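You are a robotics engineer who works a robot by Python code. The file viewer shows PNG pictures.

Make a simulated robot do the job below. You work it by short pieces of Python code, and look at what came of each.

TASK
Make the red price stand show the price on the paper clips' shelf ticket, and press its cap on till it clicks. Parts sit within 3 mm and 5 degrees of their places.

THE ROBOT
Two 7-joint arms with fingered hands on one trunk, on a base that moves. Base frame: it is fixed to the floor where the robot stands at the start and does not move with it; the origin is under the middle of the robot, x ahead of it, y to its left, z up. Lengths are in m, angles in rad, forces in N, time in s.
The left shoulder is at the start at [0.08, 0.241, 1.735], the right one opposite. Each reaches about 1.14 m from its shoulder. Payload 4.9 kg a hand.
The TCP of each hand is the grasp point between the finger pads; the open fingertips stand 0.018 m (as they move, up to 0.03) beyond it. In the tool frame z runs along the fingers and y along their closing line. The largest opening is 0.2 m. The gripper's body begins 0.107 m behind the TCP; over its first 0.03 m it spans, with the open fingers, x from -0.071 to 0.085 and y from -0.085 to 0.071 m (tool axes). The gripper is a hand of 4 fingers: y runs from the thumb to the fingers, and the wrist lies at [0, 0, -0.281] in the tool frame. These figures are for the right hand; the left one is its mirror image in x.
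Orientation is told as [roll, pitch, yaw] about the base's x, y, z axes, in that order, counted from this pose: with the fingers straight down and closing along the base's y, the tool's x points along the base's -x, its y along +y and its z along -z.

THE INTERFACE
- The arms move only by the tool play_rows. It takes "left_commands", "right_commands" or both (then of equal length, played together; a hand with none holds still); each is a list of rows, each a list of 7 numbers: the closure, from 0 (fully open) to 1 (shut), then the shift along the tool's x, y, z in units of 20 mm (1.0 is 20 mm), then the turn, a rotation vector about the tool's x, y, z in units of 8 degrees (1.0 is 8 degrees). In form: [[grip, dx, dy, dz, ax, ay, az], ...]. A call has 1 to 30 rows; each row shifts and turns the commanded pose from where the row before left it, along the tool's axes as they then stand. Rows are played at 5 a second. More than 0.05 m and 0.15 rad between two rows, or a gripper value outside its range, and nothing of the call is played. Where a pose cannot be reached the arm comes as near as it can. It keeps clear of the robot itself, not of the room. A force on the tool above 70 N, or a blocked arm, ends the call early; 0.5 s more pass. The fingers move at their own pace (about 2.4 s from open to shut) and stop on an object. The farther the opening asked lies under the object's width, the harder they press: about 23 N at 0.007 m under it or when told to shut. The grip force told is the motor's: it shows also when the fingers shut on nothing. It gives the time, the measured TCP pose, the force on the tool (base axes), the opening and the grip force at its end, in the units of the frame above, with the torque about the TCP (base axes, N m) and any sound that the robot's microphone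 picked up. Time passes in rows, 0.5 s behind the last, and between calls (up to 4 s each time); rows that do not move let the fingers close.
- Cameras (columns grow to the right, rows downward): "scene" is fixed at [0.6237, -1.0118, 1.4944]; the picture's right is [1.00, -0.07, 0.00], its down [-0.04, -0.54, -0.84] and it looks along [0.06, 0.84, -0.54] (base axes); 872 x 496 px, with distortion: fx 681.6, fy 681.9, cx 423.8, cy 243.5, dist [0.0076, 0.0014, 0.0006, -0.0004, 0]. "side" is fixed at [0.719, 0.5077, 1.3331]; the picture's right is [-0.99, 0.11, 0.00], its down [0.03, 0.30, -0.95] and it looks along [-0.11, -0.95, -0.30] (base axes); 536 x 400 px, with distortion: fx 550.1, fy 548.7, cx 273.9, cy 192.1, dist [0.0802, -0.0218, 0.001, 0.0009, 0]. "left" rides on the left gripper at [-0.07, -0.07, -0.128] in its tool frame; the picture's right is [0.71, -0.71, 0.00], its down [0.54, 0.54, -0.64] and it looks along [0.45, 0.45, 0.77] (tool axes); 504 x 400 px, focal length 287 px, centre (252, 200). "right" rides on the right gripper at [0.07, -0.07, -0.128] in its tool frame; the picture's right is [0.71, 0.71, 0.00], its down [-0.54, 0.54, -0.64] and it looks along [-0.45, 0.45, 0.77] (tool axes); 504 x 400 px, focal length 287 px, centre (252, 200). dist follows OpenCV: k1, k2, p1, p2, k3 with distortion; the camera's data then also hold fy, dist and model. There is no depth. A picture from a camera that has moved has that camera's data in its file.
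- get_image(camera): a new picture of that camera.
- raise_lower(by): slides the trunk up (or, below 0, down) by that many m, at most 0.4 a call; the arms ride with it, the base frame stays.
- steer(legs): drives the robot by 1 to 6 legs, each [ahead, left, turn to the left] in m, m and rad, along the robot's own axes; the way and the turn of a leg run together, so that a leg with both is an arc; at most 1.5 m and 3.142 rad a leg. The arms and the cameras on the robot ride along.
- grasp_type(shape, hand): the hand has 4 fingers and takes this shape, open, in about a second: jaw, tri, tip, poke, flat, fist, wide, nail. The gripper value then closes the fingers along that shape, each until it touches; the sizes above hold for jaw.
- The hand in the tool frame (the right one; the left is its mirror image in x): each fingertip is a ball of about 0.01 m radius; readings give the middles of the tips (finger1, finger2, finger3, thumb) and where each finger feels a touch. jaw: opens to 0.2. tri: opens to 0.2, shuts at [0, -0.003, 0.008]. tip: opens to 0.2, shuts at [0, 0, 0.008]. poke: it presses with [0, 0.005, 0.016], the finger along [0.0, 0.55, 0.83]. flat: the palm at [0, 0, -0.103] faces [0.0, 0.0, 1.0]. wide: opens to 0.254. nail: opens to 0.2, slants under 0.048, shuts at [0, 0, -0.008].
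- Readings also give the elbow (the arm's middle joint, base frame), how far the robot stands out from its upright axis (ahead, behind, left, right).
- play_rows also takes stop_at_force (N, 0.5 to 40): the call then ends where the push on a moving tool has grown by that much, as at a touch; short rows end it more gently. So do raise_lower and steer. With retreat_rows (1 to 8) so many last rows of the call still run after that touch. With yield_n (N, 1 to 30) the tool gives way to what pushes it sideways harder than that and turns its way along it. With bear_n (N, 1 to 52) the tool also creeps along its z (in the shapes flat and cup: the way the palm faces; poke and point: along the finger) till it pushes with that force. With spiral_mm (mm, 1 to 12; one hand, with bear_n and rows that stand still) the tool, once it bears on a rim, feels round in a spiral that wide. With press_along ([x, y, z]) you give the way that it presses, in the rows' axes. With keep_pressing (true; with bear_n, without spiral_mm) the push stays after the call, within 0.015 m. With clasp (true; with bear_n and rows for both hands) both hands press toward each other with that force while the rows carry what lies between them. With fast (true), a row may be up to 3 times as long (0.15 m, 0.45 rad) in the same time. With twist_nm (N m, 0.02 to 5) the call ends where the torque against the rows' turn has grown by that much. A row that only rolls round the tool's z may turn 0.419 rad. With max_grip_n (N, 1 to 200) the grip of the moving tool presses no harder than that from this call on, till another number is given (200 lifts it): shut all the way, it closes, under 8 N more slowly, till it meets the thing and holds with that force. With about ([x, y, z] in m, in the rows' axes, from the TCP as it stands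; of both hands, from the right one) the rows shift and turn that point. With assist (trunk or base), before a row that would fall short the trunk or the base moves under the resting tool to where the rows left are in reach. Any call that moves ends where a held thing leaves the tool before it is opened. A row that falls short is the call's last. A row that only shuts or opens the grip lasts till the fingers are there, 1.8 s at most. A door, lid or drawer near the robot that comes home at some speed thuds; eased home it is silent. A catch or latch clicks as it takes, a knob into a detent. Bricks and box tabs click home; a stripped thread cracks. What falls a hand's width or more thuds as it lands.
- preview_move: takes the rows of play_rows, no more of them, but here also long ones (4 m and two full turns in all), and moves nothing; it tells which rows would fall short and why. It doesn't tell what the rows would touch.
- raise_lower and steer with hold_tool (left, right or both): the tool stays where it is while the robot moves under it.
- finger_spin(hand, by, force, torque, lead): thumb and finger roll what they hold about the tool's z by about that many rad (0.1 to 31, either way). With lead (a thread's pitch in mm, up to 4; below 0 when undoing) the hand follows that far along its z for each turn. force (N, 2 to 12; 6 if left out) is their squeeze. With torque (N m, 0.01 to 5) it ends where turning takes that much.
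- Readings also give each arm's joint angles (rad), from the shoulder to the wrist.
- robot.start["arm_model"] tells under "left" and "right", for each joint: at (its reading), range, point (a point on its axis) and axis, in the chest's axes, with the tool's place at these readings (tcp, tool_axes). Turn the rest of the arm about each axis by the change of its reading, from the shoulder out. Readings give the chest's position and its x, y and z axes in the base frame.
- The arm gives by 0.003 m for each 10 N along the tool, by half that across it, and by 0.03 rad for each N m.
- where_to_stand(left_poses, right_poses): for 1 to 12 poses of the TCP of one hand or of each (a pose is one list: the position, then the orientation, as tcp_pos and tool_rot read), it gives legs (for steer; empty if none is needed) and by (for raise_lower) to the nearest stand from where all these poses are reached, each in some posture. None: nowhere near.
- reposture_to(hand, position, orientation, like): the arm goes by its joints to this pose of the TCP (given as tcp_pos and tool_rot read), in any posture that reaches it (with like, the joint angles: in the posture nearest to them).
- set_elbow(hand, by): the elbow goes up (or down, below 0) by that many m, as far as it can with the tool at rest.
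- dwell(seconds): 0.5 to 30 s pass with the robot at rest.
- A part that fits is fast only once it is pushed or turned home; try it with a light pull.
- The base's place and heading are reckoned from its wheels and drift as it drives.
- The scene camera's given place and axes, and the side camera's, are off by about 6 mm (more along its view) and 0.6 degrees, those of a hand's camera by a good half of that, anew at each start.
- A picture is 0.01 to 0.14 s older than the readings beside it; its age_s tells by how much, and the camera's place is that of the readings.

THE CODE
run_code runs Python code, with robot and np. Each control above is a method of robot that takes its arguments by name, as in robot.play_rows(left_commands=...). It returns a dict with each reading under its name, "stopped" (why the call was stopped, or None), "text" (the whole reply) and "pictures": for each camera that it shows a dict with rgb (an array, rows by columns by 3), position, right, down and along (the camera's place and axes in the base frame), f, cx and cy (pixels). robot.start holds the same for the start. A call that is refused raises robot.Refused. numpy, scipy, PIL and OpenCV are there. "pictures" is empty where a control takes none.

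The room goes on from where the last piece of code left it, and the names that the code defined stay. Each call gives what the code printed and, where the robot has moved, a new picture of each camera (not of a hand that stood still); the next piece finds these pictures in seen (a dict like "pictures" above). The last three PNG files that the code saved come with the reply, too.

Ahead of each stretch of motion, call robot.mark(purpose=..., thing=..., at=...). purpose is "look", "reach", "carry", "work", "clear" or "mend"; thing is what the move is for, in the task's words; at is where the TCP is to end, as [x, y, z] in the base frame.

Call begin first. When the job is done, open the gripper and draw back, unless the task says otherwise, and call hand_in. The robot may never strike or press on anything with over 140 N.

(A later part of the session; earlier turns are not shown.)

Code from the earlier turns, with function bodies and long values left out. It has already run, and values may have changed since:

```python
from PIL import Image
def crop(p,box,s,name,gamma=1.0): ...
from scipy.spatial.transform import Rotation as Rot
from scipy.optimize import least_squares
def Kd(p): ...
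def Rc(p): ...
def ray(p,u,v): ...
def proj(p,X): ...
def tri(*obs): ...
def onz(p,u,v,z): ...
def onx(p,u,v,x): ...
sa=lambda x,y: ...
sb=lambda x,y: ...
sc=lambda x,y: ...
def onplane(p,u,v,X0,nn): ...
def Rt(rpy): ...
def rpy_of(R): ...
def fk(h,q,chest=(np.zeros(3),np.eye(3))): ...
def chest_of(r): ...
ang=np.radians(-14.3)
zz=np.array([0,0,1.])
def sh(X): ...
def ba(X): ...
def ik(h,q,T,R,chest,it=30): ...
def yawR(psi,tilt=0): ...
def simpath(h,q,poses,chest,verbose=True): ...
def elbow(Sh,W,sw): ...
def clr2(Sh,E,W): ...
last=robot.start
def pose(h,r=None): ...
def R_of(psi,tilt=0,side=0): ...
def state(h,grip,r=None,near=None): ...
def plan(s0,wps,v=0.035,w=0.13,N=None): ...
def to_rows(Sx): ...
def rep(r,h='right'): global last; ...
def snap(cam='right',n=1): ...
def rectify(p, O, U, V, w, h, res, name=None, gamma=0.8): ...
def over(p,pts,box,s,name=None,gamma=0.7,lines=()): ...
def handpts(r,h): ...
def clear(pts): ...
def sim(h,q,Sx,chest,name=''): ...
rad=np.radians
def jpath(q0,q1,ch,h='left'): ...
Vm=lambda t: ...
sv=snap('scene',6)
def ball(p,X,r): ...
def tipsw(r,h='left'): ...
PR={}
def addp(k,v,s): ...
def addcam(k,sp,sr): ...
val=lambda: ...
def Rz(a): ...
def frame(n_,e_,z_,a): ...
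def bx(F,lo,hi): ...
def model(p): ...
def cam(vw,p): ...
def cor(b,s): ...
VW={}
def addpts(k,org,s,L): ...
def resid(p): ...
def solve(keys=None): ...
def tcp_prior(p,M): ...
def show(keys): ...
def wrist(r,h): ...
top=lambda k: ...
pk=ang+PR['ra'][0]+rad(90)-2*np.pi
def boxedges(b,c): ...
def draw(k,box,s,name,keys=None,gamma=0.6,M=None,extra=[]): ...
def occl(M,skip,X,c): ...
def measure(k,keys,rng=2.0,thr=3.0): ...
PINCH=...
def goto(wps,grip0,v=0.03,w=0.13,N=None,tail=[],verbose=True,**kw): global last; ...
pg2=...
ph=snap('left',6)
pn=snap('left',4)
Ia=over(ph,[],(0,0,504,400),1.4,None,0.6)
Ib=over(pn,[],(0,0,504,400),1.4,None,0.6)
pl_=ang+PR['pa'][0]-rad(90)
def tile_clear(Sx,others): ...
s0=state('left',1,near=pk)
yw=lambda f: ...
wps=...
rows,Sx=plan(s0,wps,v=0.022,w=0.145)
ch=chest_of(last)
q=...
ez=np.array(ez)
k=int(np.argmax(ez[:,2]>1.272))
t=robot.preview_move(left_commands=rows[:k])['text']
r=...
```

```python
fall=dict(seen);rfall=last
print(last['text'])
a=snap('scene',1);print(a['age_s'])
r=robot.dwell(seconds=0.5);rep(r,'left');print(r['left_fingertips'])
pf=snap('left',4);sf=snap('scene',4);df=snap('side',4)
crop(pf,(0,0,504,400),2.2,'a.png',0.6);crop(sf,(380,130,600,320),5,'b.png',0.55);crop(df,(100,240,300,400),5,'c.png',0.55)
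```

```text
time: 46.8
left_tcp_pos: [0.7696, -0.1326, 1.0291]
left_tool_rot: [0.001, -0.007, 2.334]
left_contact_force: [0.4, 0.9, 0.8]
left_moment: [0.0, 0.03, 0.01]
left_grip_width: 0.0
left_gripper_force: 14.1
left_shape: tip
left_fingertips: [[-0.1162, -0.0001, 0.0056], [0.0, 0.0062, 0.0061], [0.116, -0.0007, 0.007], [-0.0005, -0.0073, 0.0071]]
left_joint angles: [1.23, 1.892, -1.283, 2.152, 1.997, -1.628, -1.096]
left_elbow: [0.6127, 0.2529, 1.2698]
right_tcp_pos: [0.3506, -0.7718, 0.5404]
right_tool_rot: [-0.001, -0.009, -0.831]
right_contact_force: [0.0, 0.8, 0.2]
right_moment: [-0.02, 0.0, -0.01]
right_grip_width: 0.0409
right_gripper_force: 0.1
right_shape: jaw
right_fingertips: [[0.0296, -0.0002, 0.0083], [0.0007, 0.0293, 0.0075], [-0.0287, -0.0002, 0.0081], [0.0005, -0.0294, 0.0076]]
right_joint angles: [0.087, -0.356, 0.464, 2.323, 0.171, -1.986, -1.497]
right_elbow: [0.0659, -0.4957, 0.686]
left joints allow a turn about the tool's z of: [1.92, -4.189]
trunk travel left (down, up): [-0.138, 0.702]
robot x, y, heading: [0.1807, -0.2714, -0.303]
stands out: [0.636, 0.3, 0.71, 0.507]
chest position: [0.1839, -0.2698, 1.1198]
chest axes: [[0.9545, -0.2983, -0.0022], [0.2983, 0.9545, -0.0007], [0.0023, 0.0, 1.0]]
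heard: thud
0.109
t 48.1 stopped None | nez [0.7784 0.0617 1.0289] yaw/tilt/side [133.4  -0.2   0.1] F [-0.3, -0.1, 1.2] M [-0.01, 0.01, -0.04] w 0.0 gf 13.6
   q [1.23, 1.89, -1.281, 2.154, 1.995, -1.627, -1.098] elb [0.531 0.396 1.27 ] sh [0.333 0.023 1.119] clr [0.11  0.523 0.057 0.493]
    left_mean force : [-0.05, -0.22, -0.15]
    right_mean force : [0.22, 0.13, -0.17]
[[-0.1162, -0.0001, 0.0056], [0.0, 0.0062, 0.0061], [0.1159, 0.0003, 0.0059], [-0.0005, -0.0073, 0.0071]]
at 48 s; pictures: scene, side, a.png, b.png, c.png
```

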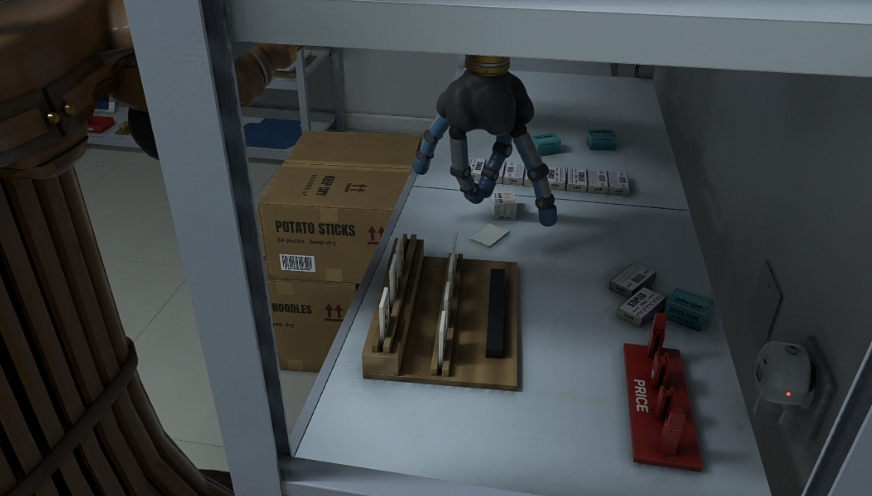

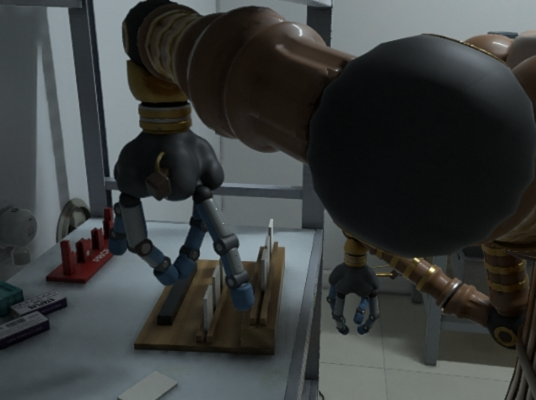

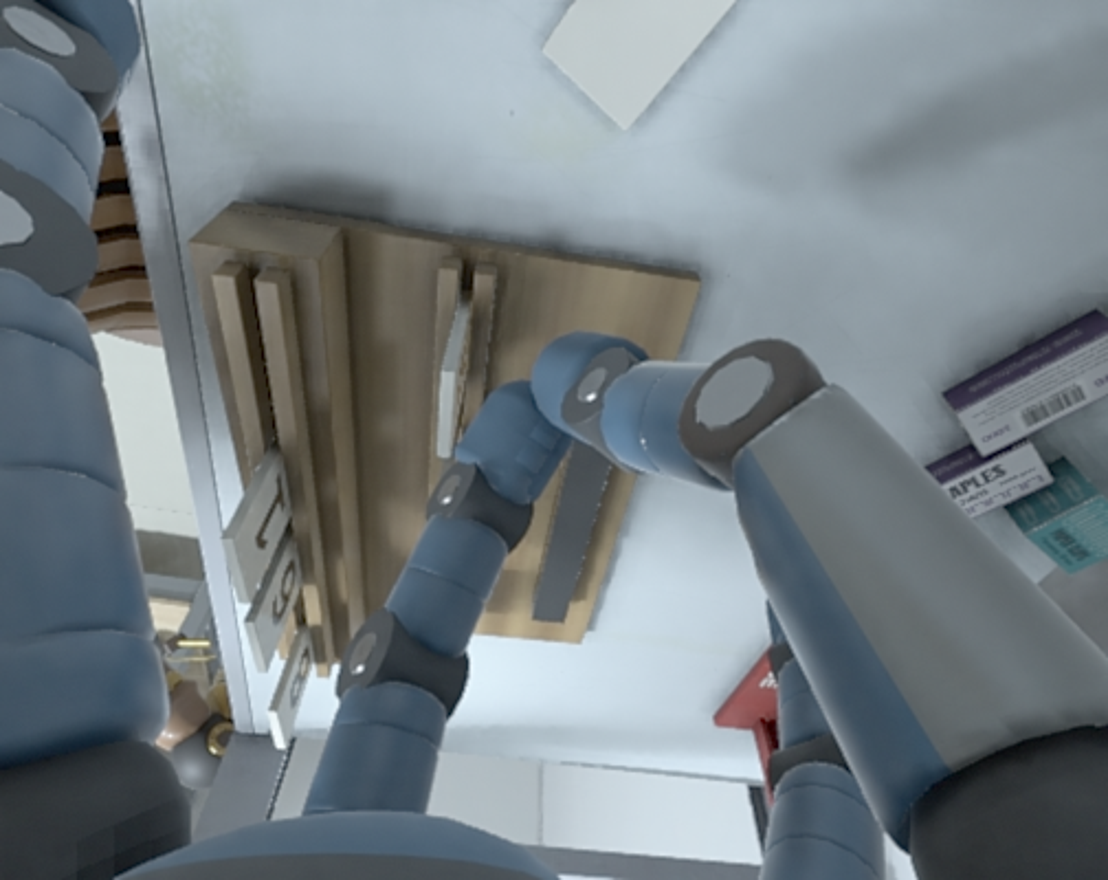

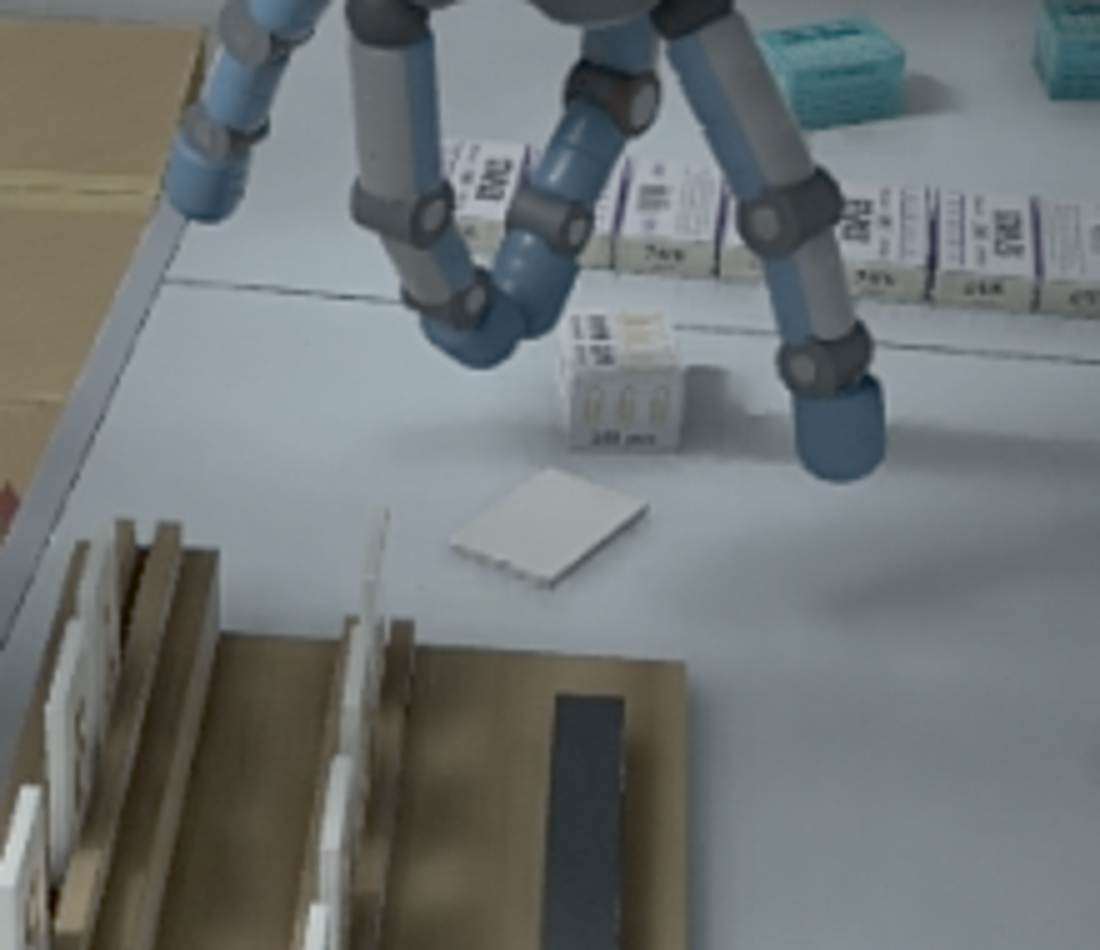

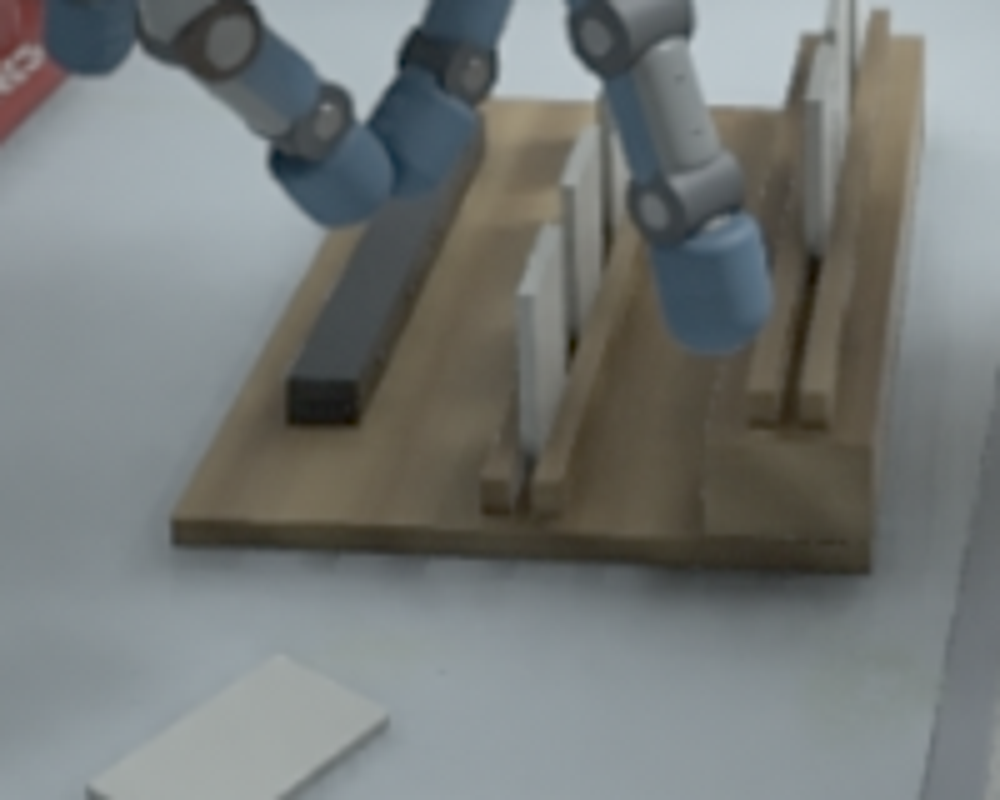

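```python
print([x[0] for x in rows[:10]])
def hcat(L):
    L=[np.array(x) for x in L];H=max(x.shape[0] for x in L);return Image.fromarray(np.hstack([np.pad(x,((0,H-x.shape[0]),(0,4),(0,0))) for x in L]))
hcat([over(fall['side'],[],(165,320,215,385),10,None,0.6),over(fall['left'],[],(185,0,265,95),7,None,0.6),over(fall['scene'],[],(440,190,490,255),10,None,0.55)]).save('a.png')
hcat([over(sv,[],(360,200,530,395),4.5,None,0.5),over(sf,[],(360,200,530,395),4.5,None,0.5)]).save('b.png')
hcat([over(pg2,[],(212,108,272,198),11,None,0.6),over(ph,[],(212,108,272,198),11,None,0.6)]).save('c.png')
```

```text
[1.0, 1.0, 1.0, 1.0, 1.0, 1.0, 1.0, 1.0, 1.0, 1.0]
at 48 s; pictures: a.png, b.png, c.png
```

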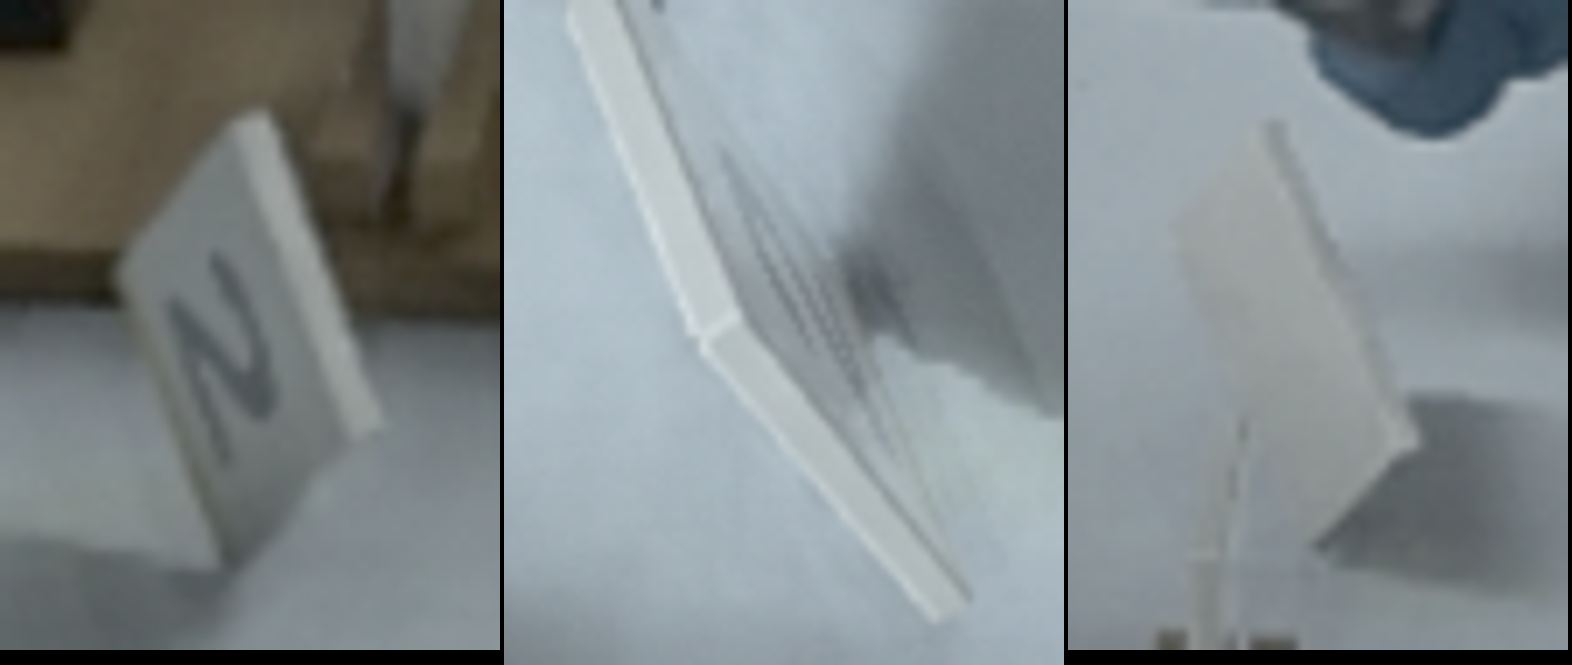

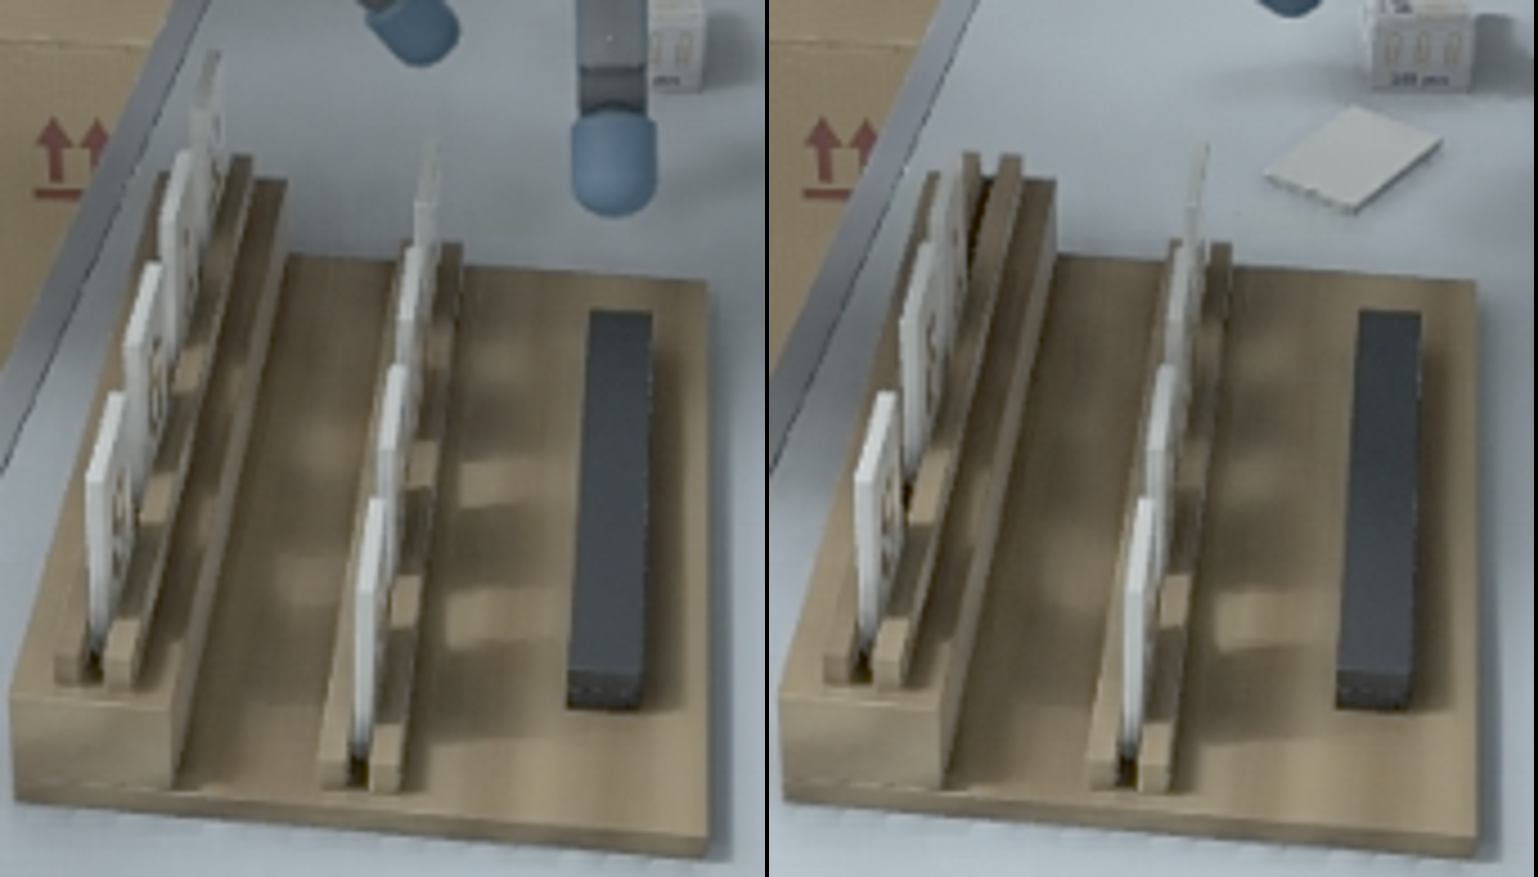

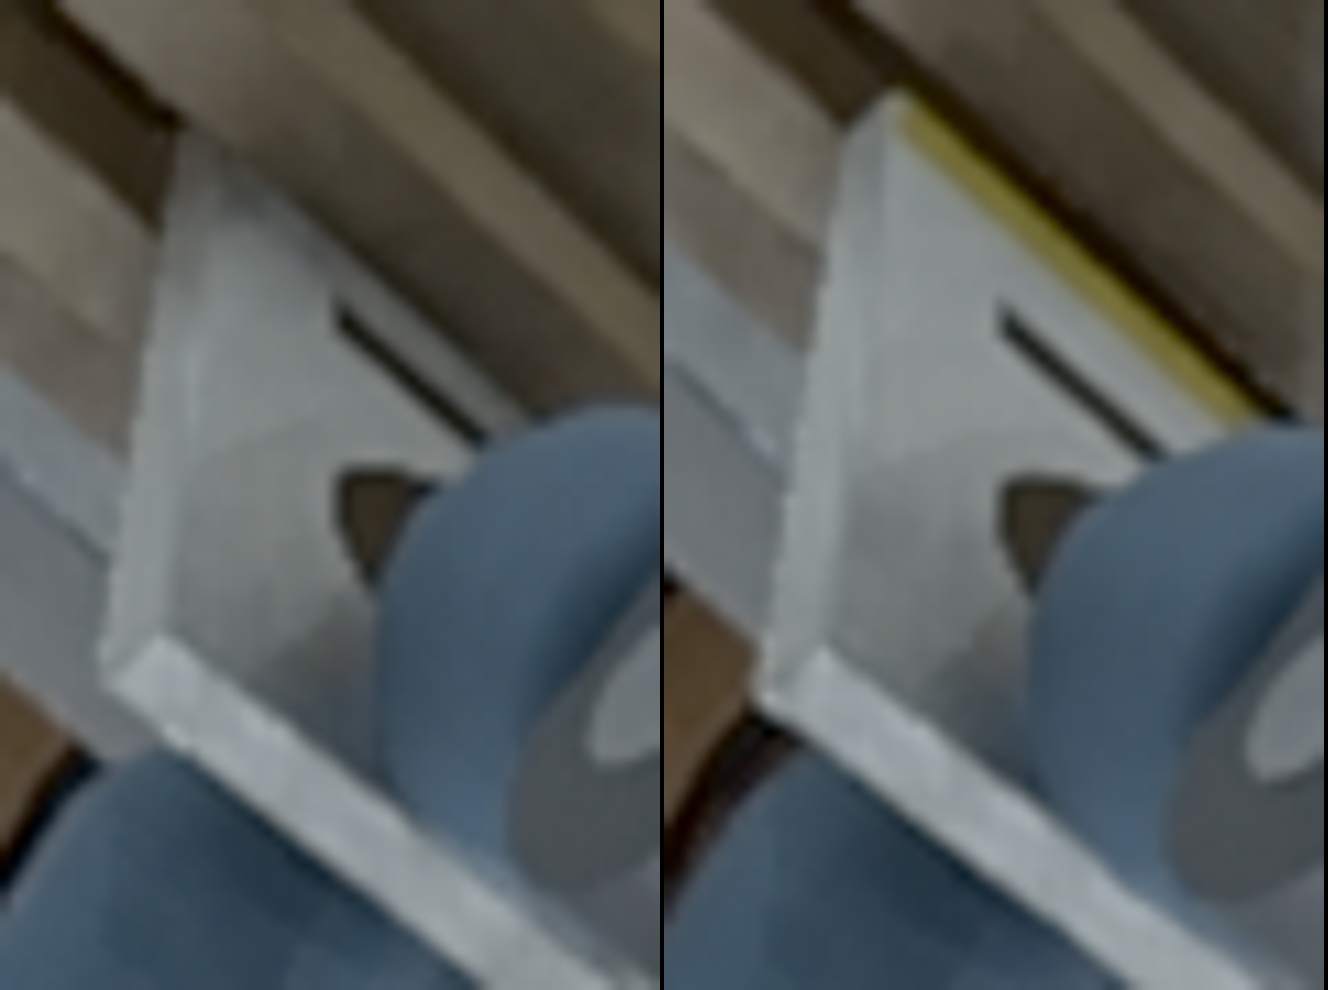

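```python
print({k:fall[k]['age_s'] for k in fall})
p=val()
cs=cam(dict(pic=fall['side'],corr=['side'],old=True),p);cc=cam(dict(pic=fall['scene'],corr=['scene'],old=True),p);cl=cam(dict(pic=fall['left'],corr=['mount']),p)
# tile axes: x to the right as read, y up, z out of the face
def fitpose(c,L,n=60):
    Xt=np.array([x[0] for x in L])*[.02,.03,.0025];uv=np.array([x[1] for x in L]);out=[]
    rs=np.random.RandomState(0)
    allc=np.array([[a,b,d] for a in(-1,1) for b in(-1,1) for d in(-1,1)])*[.02,.03,.0025]
    for i in range(n):
        def f(x):
            R=Rot.from_rotvec(x[3:]);return np.r_[(proj(c,R.apply(Xt)+x[:3])-uv).ravel(),((R.apply(allc)+x[:3])[:,2].min()-.905)*300]
        s=least_squares(f,np.r_[ba([.76,.1,.935]),Rot.random(random_state=rs).as_rotvec()],max_nfev=60);out.append((s.cost,s.x))
    out.sort(key=lambda a:a[0]);x=out[0][1];R=Rot.from_rotvec(x[3:]).as_matrix()
    print('cost %.2f'%out[0][0],'c',sh(x[:3]).round(3),'right',sh(R[:,0]).round(2),'up',sh(R[:,1]).round(2),'face',sh(R[:,2]).round(2));return x
q_=lambda o,s,x,y:(o[0]+x/s-.5,o[1]+y/s-.5)
xs=fitpose(cs,[((-1,1,1),q_((165,320),10,238,122)),((-1,-1,1),q_((165,320),10,118,270)),((1,-1,1),q_((165,320),10,222,570)),((1,1,1),q_((165,320),10,352,445)),((1,1,-1),q_((165,320),10,383,420)),((-1,1,-1),q_((165,320),10,266,108))],20)
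xc=fitpose(cc,[((-1,1,-1),q_((440,190),10,1255-1068,125)),((1,1,-1),q_((440,190),10,1170-1068,230)),((1,-1,-1),q_((440,190),10,1315-1068,548)),((-1,-1,-1),q_((440,190),10,1395-1068,445)),((-1,-1,1),q_((440,190),10,1422-1068,437)),((-1,1,1),q_((440,190),10,1280-1068,120))],20)
cf=cam(dict(pic=sf,corr=['scene'],old=True),p)
C=np.array([sh(onz(cf,*q_((380,130),5,x,y),0.910)) for x,y in [(450,543),(550,467),(648,505),(550,580)]]);print(C.round(4),np.linalg.norm(C-np.roll(C,-1,0),axis=1),C.mean(0))
cf2=cam(dict(pic=pf,corr=['mount']),p);print([sh(onz(cf2,*q_((0,0),2.2,x,y),0.910)) for x,y in [(543,50),(623,129)]])
cd=cam(dict(pic=df,corr=['side'],old=True),p);print([sh(onz(cd,*q_((100,240),5,x,y),0.910)) for x,y in [(278,655),(388,712),(87,787)]])
hcat([over(df,[],(110,365,185,400),12,None,0.8),over(sf,[],(465,218,515,252),12,None,0.6)]).save('a.png')
```

```text
{'scene': 0.108, 'right': 0.081, 'left': 0.1, 'side': 0.1}
cost 1.29 c [0.746 0.106 0.939] right [-0.49  0.54 -0.69] up [-0.43  0.54  0.73] face [ 0.76  0.65 -0.03]
cost 1.17 c [0.746 0.115 0.938] right [-0.37  0.45 -0.81] up [-0.49  0.65  0.58] face [ 0.79  0.61 -0.02]
[[0.7582 0.1151 0.91  ]
 [0.7854 0.169  0.91  ]
 [0.8198 0.1498 0.91  ]
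 [0.7924 0.0982 0.91  ]] [0.0604 0.0393 0.0584 0.0381] [0.789 0.133 0.91 ]
[array([0.7579, 0.1184, 0.91  ]), array([0.7905, 0.1013, 0.91  ])]
[array([0.791 , 0.1036, 0.91  ]), array([0.7574, 0.1212, 0.91  ]), array([0.8176, 0.1561, 0.91  ])]
at 48 s; pictures: a.png
```

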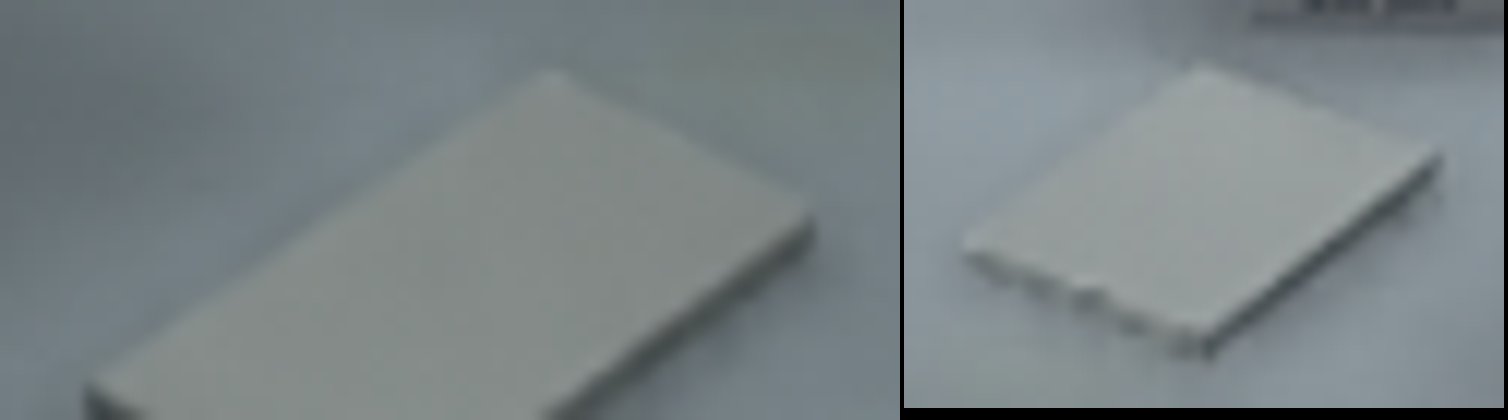

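```python
def sim2(q,Sx,ch,name=''):
    mc=np.ones(4)*9;me=0;E=[];Q=[]
    for s in Sx[1:]:
        q,e_=ik('left',q,ba(s[:3]),R_of(*s[3:6]),ch);pts=fk('left',q,ch)[2];mc=np.minimum(mc,clear(pts));me=max(me,e_);E.append(sh(pts[3]))
    E=np.array(E);print(f'{name:6s}',np.round(q,2),'err %.3f'%me,'elb',E[-1].round(2),'z %.2f-%.2f'%(E[:,2].min(),E[:,2].max()),'min clr',mc);return q
c0,C0=chest_of(last);ch2=(c0-[0,0,0.12],C0);s=state('left',1,near=pk)
q,e_=ik('left',last['left_joint angles'],ba(s[:3]),R_of(*s[3:6]),ch2,100);print(q,e_)
for nm,g in [('over8',[.688,-.185,1.027,pk,0,rad(4),0]),('g8',[.688,-.185,.996,pk,0,rad(4),0]),('out',[.76,-.24,1.02,yw(.2),0,rad(3),0]),('slot2',[1.021,-.205,1.015,pl_,0,rad(-4),0]),('in',[1.021,-.205,.966,pl_,0,rad(-4),0]),('up',[1.021,-.205,1.0,pl_,0,0,0]),('over0',[.755,-.116,1.0,pk,0,0,0]),('g0',[.755,-.116,.971,pk,0,0,0]),('up',[.755,-.116,1.02,pk,0,0,0]),('slot3',[1.021,-.263,1.02,pl_,0,0,0]),('drag',[.79,.135,.925,pl_-.5,0,0,0]),('drag',[.63,.135,.925,pl_-.5+2,0,0,0])]:
    q=sim2(q,plan(s,[g])[1],ch2,nm);s=np.array(g)
```

```text
[ 1.216   2.0151 -1.1241  1.9715  2.1637 -1.7691 -1.1634] 6.102046623908023e-07
over8  [ 0.64  2.08 -1.12  2.04  2.23 -1.76 -1.47] err 0.000 elb [0.67 0.2  1.23] z 1.21-1.23 min clr [0.115 0.522 0.058 0.216]
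g8     [ 0.64  2.05 -1.17  2.09  2.19 -1.71 -1.45] err 0.000 elb [0.68 0.21 1.22] z 1.22-1.23 min clr [0.119 0.522 0.067 0.216]
out    [ 0.51  2.14 -1.32  1.83  2.18 -1.69 -1.  ] err 0.000 elb [0.68 0.15 1.25] z 1.22-1.25 min clr [0.101 0.511 0.068 0.188]
slot2  [ 0.32  2.13 -1.76  1.1   2.2  -1.62  0.81] err 0.000 elb [0.71 0.09 1.23] z 1.23-1.25 min clr [0.107 0.482 0.068 0.191]
in     [ 0.35  2.09 -1.78  1.19  2.17 -1.54  0.84] err 0.000 elb [0.72 0.1  1.21] z 1.21-1.23 min clr [0.139 0.483 0.079 0.408]
up     [ 0.28  2.13 -1.8   1.1   2.17 -1.64  0.82] err 0.000 elb [0.72 0.07 1.23] z 1.22-1.23 min clr [0.14  0.475 0.087 0.395]
over0  [ 0.76  1.86 -1.08  2.03  2.07 -1.86 -1.61] err 0.000 elb [0.68 0.27 1.15] z 1.15-1.24 min clr [0.124 0.477 0.087 0.315]
g0     [ 0.76  1.83 -1.12  2.07  2.03 -1.83 -1.6 ] err 0.000 elb [0.68 0.27 1.13] z 1.13-1.14 min clr [0.207 0.523 0.093 0.316]
up     [ 0.75  1.88 -1.06  2.    2.09 -1.88 -1.61] err 0.000 elb [0.68 0.27 1.16] z 1.13-1.16 min clr [0.193 0.523 0.067 0.316]
slot3  [ 0.13  2.12 -1.83  0.95  2.16 -1.7   0.83] err 0.000 elb [0.72 0.01 1.22] z 1.16-1.24 min clr [0.116 0.435 0.067 0.307]
drag   [ 1.37  2.01 -1.35  2.06  2.06 -1.55  0.28] err 0.000 elb [0.47 0.4  1.2 ] z 1.20-1.24 min clr [0.105 0.445 0.069 0.358]
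drag   [ 1.79  2.14 -1.14  2.43  2.24 -1.39  2.25] err 0.000 elb [0.31 0.39 1.25] z 1.20-1.25 min clr [0.204 0.523 0.123 0.555]
at 48 s; pictures: none, as the robot has not moved
```

```python
X8=top('t8');tl=rad(4)
G8=[X8[0],X8[1]-0.0006,X8[2]-0.007,pk,0,tl,0.9]
robot.mark(purpose="reach",thing="digit tile 8",at=list(map(float,ba(G8[:3]))))
r=robot.raise_lower(by=-0.11,hold_tool='left');rep(r,'right');rep(r,'left')
s0=state('left',1,near=pk)
wps=[[0.72,-0.12,1.027,pk+0.1,0,tl*.7,0.8],[X8[0]+0.002,G8[1]+0.003,1.026,pk,0,tl,0.82],[X8[0],G8[1],1.016,pk,0,tl,0.84]]
rows,Sx=plan(s0,wps,v=0.026)
sim2(last['left_joint angles'],Sx,chest_of(last));print(len(rows),Sx[-5:,:3])
t=robot.preview_move(left_commands=rows)['text'];print(t)
```

```text
t 50.3 stopped None | nez [ 0.5305 -0.6606  0.4294] yaw/tilt/side [-47.6   0.4  -0.3] F [-0.5, -0.2, 0.4] M [0.02, 0.03, -0.03] w 0.0409 gf 0.1
   q [0.084, -0.354, 0.464, 2.323, 0.171, -1.986, -1.496] elb [ 0.188 -0.464  0.574] sh [ 0.308 -0.459  1.01 ] clr [0.453 0.304 0.663 0.188]
t 50.3 stopped None | nez [0.7787 0.0621 1.0291] yaw/tilt/side [133.4  -0.2   0.1] F [-0.2, 0.2, 0.4] M [0.0, 0.02, 0.0] w 0.0 gf 14.0
   q [1.23, 2.002, -1.126, 2.0, 2.155, -1.756, -1.154] elb [0.521 0.375 1.212] sh [0.333 0.022 1.009] clr [0.162 0.522 0.059 0.494]
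       [ 0.64  2.06 -1.15  2.07  2.21 -1.73 -1.46] err 0.000 elb [0.68 0.21 1.24] z 1.21-1.24 min clr [0.113 0.521 0.058 0.216]
13 [[ 0.7178 -0.1255  1.0269]
 [ 0.706  -0.1514  1.0267]
 [ 0.6946 -0.1742  1.0264]
 [ 0.6892 -0.1837  1.0233]
 [ 0.6881 -0.1852  1.016 ]]
every row is in reach
left fingertips at the last pose, as now bent (base frame): [[0.641, -0.237, 1.016], [0.614, -0.35, 1.008], [0.599, -0.465, 1.0], [0.627, -0.352, 1.007]]
at 50 s; pictures: scene, right, side
```

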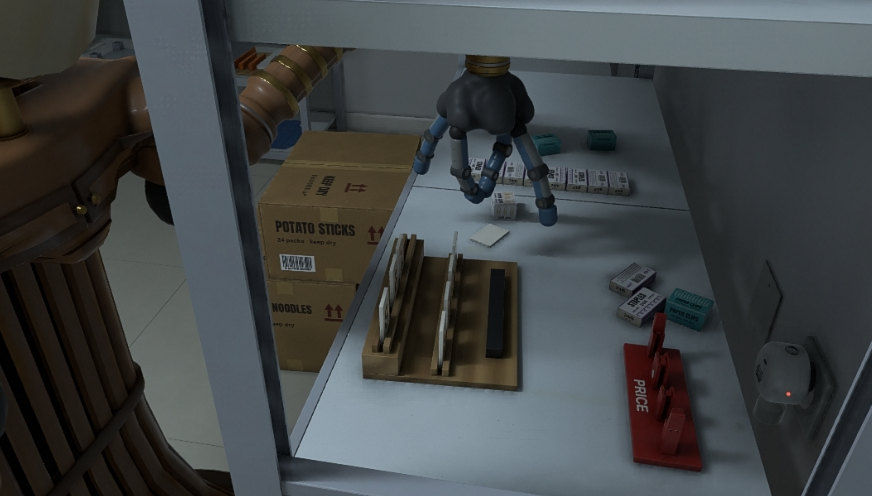

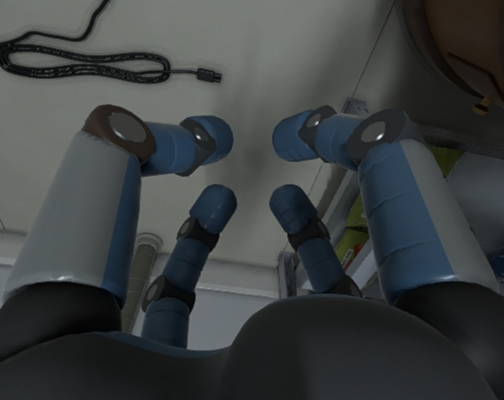

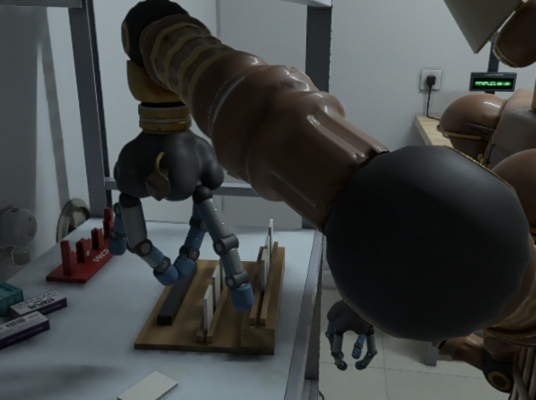

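```python
r=robot.play_rows(left_commands=rows);rep(r,'left');print(r['left_fingertips'])
def addview(k,polys=None,n=6):
    p=snap('left',n);addcam('s'+k,.0005,rad(.1));VW[k]=dict(pic=p,corr=['mount','s'+k],pts=[],edges=[],polys=polys or PINCH,r=last);return p
def camkeys(k): return [f'{k}_{a}{i}' for a in 'tr' for i in range(3)]
def tcp_by_cam(p):
    T,R=pose('left');return sh(p['position']-R@[-.0695,-.0695,-.1285])
p3=addview('v3');print(tcp_by_cam(p3))
draw('v3',(150,0,450,330),3.5,'a.png',keys=['t8','t5','t0','board','step','cap']);
```

```text
t 54.0 stopped None | nez [ 0.6904 -0.1876  1.0138] yaw/tilt/side [79.8  0.3  4.1] F [-0.6, -1.3, -0.3] M [-0.01, 0.01, 0.01] w 0.0314 gf 0.0
   q [0.618, 2.005, -1.117, 2.093, 2.175, -1.777, -1.396] elb [0.691 0.199 1.214] sh [0.333 0.022 1.011] clr [0.139 0.52  0.067 0.217]
    left joints allow a turn about the tool's z of : [1.745, -4.538]
[[-0.1467, 0.0005, -0.0128], [-0.0004, 0.0252, 0.0081], [0.1461, 0.0001, -0.0127], [-0.0003, -0.0252, 0.0077]]
[ 0.6872 -0.186   1.0131]
at 54 s; pictures: scene, left, side, a.png
```

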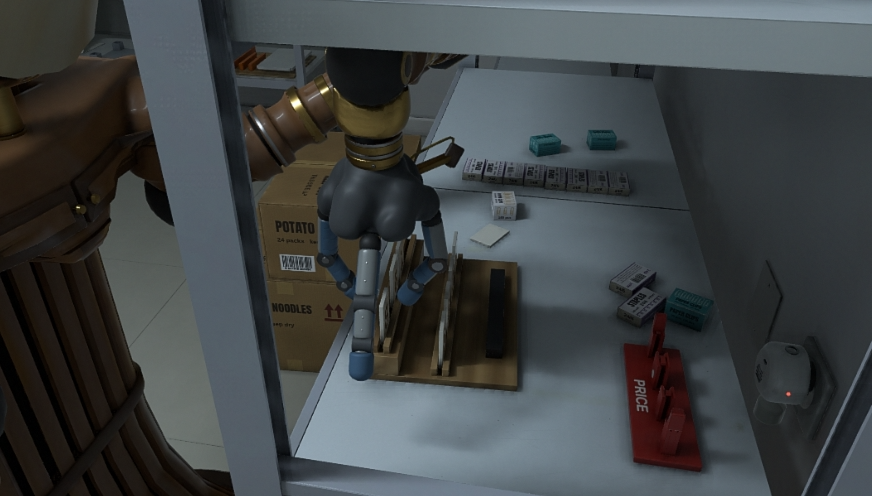

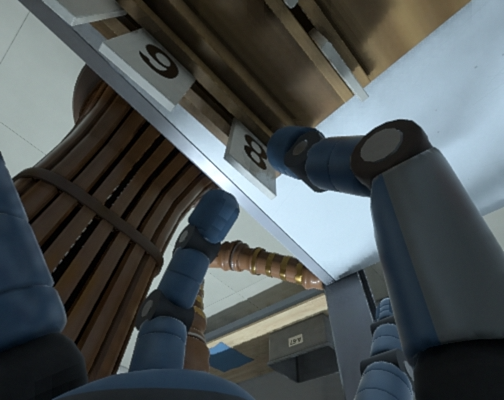

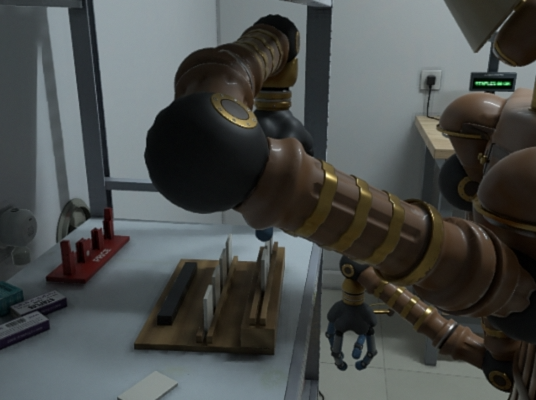

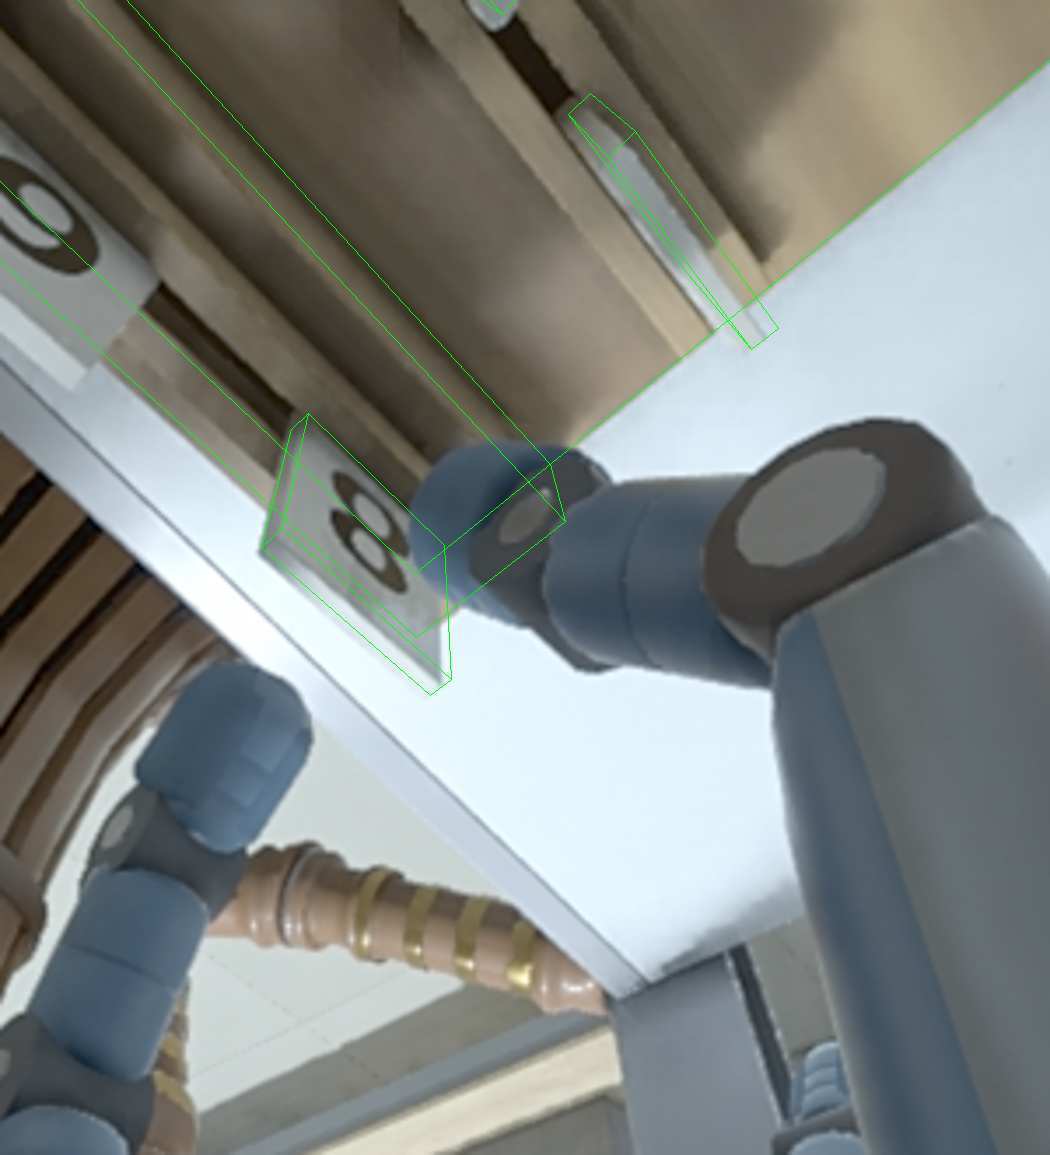

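```python
c45=np.sqrt(.5);a40=rad(40)
MC=np.array([[c45,-c45,0],[c45*np.cos(a40),c45*np.cos(a40),-np.sin(a40)],[c45*np.sin(a40),c45*np.sin(a40),np.cos(a40)]]);MP=np.array([-.0695,-.0695,-.1285])
def true_pose(k):
    c=cam(dict(pic=VW[k]['pic'],corr=['s'+k]),val());R=Rc(c).T@MC;return c['position']-R@MP,R
def true_state(k,grip,near):
    T,R=true_pose(k);return state('left',grip,{'left_tcp_pos':T,'left_tool_rot':rpy_of(R)},near)
for i in range(3): PR[f'sv3_t{i}'][2]=.001
for it in range(2):
    print(measure('v3',['t8','t5','t0','board','step','t1'],2.0));solve(camkeys('sv3')+['du8','dv8'])
s0=true_state('v3',0.84,pk);print(s0[:3],np.degrees(s0[3:6]));M=model(val());X8=top('t8');print(X8)
G8=[X8[0],X8[1]-0.0006,X8[2]-0.007,pk,0,tl,0.92]
rows,Sx=plan(s0,[G8],N=4)
r=robot.play_rows(left_commands=rows,stop_at_force=3.0,max_grip_n=8);rep(r,'left')
if r['stopped'] is None:
    r=robot.play_rows(left_commands=[[0.99,0,0,0,0,0,0]],max_grip_n=8);rep(r,'left');print(r['left_fingertips'])
    pa_=snap('left',4)
```

```text
39
rms 0.4115687741107418 n 1205
55
rms 0.4137743628970758 n 1221
[ 0.6883 -0.1871  1.0113] [-279.9096    0.3803    4.0483]
[ 0.6882 -0.1848  1.0034]
t 55.4 stopped None | nez [ 0.6886 -0.1867  0.9985] yaw/tilt/side [78.8 -0.2  4.2] F [-0.1, -0.4, -0.3] M [0.0, -0.01, 0.01] w 0.0199 gf 1.6
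   q [0.616, 1.981, -1.133, 2.114, 2.157, -1.768, -1.403] elb [0.697 0.203 1.205] sh [0.333 0.022 1.011] clr [0.151 0.52  0.079 0.218]
    left joints allow a turn about the tool's z of : [1.745, -4.538]
t 57.0 stopped None | nez [ 0.6886 -0.1867  0.9984] yaw/tilt/side [78.8 -0.2  4.1] F [0.7, -0.7, -0.3] M [0.02, 0.0, -0.02] w 0.0038 gf 8.3
   q [0.616, 1.981, -1.133, 2.114, 2.157, -1.768, -1.403] elb [0.697 0.203 1.205] sh [0.333 0.022 1.011] clr [0.151 0.52  0.079 0.218]
    left_mean force : [-0.03, -0.02, 0.42]
    left_touch : [None, [0.0003, 0.0031, 0.007], None, [0.0, -0.0024, 0.007]]
    right_mean force : [-0.05, 0.05, 0.24]
    left joints allow a turn about the tool's z of : [1.745, -4.538]
[[-0.1295, 0.0002, -0.0023], [-0.0006, 0.0104, 0.0065], [0.129, 0.0001, -0.0001], [0.0006, -0.0102, 0.0071]]
at 57 s; pictures: scene, left, side
```

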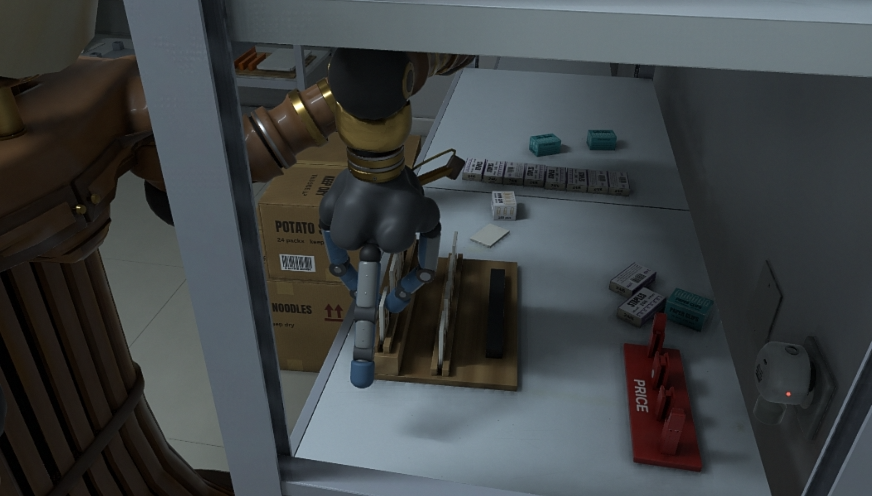

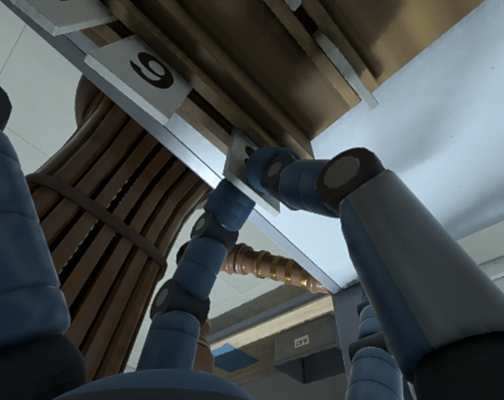

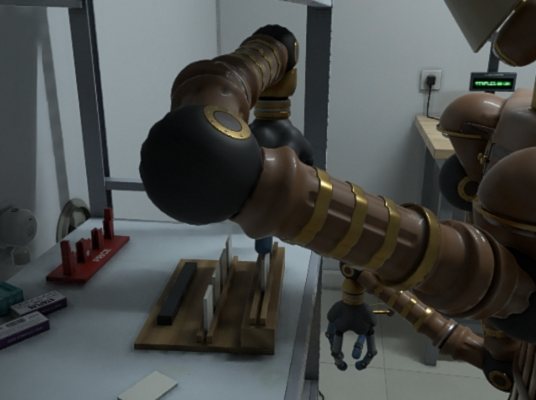

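```python
robot.mark(purpose="carry",thing="digit tile 8",at=list(map(float,ba([1.021,-0.205,0.967]))))
def up_rows(dz,g,N=3):
    T,R=pose('left');w=np.minimum(np.arange(N)+1,N-np.arange(N)).astype(float);w/=w.sum()
    return [[g]+list(map(float,R.T@(zz*dz*a)/0.02))+[0,0,0] for a in w]
r=robot.play_rows(left_commands=up_rows(0.012,0.99));rep(r,'left');print(r['left_fingertips'])
pb_=snap('left',4)
r=robot.dwell(seconds=2.5);rep(r,'left');print(r['left_fingertips'])
pc_=snap('left',4)
hcat([over(x,[],(205,110,295,230),5.5,None,0.6) for x in (pa_,pb_,pc_)]).save('a.png')
```

```text
t 58.0 stopped None | nez [ 0.6876 -0.1863  1.0113] yaw/tilt/side [78.8 -0.2  4.1] F [-0.9, 0.1, -1.0] M [0.02, -0.03, 0.01] w 0.0038 gf 7.7
   q [0.618, 2.0, -1.115, 2.091, 2.178, -1.78, -1.415] elb [0.69  0.202 1.211] sh [0.333 0.021 1.009] clr [0.144 0.52  0.069 0.217]
    left_touch : [None, [0.0004, 0.0027, 0.007], None, [-0.0003, -0.0022, 0.0071]]
    left joints allow a turn about the tool's z of : [1.745, -4.538]
[[-0.1161, 0.0005, 0.0046], [-0.0006, 0.0104, 0.0065], [0.1235, 0.0004, 0.0042], [0.0006, -0.0102, 0.0071]]
t 60.5 stopped None | nez [ 0.6875 -0.1863  1.0112] yaw/tilt/side [78.8 -0.2  4.1] F [0.1, 0.1, -0.3] M [0.03, -0.02, 0.02] w 0.0031 gf 8.1
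   q [0.618, 2.0, -1.115, 2.091, 2.178, -1.78, -1.415] elb [0.69  0.202 1.211] sh [0.333 0.021 1.009] clr [0.144 0.52  0.069 0.217]
    left_mean force : [0.01, -0.01, -0.17]
    left_touch : [None, [0.0003, 0.0035, 0.0078], None, [0.0007, -0.0016, 0.0067]]
    right_mean force : [-0.2, 0.02, 0.03]
[[-0.1159, -0.0002, 0.0056], [-0.0002, 0.01, 0.0082], [0.1235, 0.0004, 0.0042], [0.0006, -0.0102, 0.0071]]
at 60 s; pictures: scene, left, side, a.png
```

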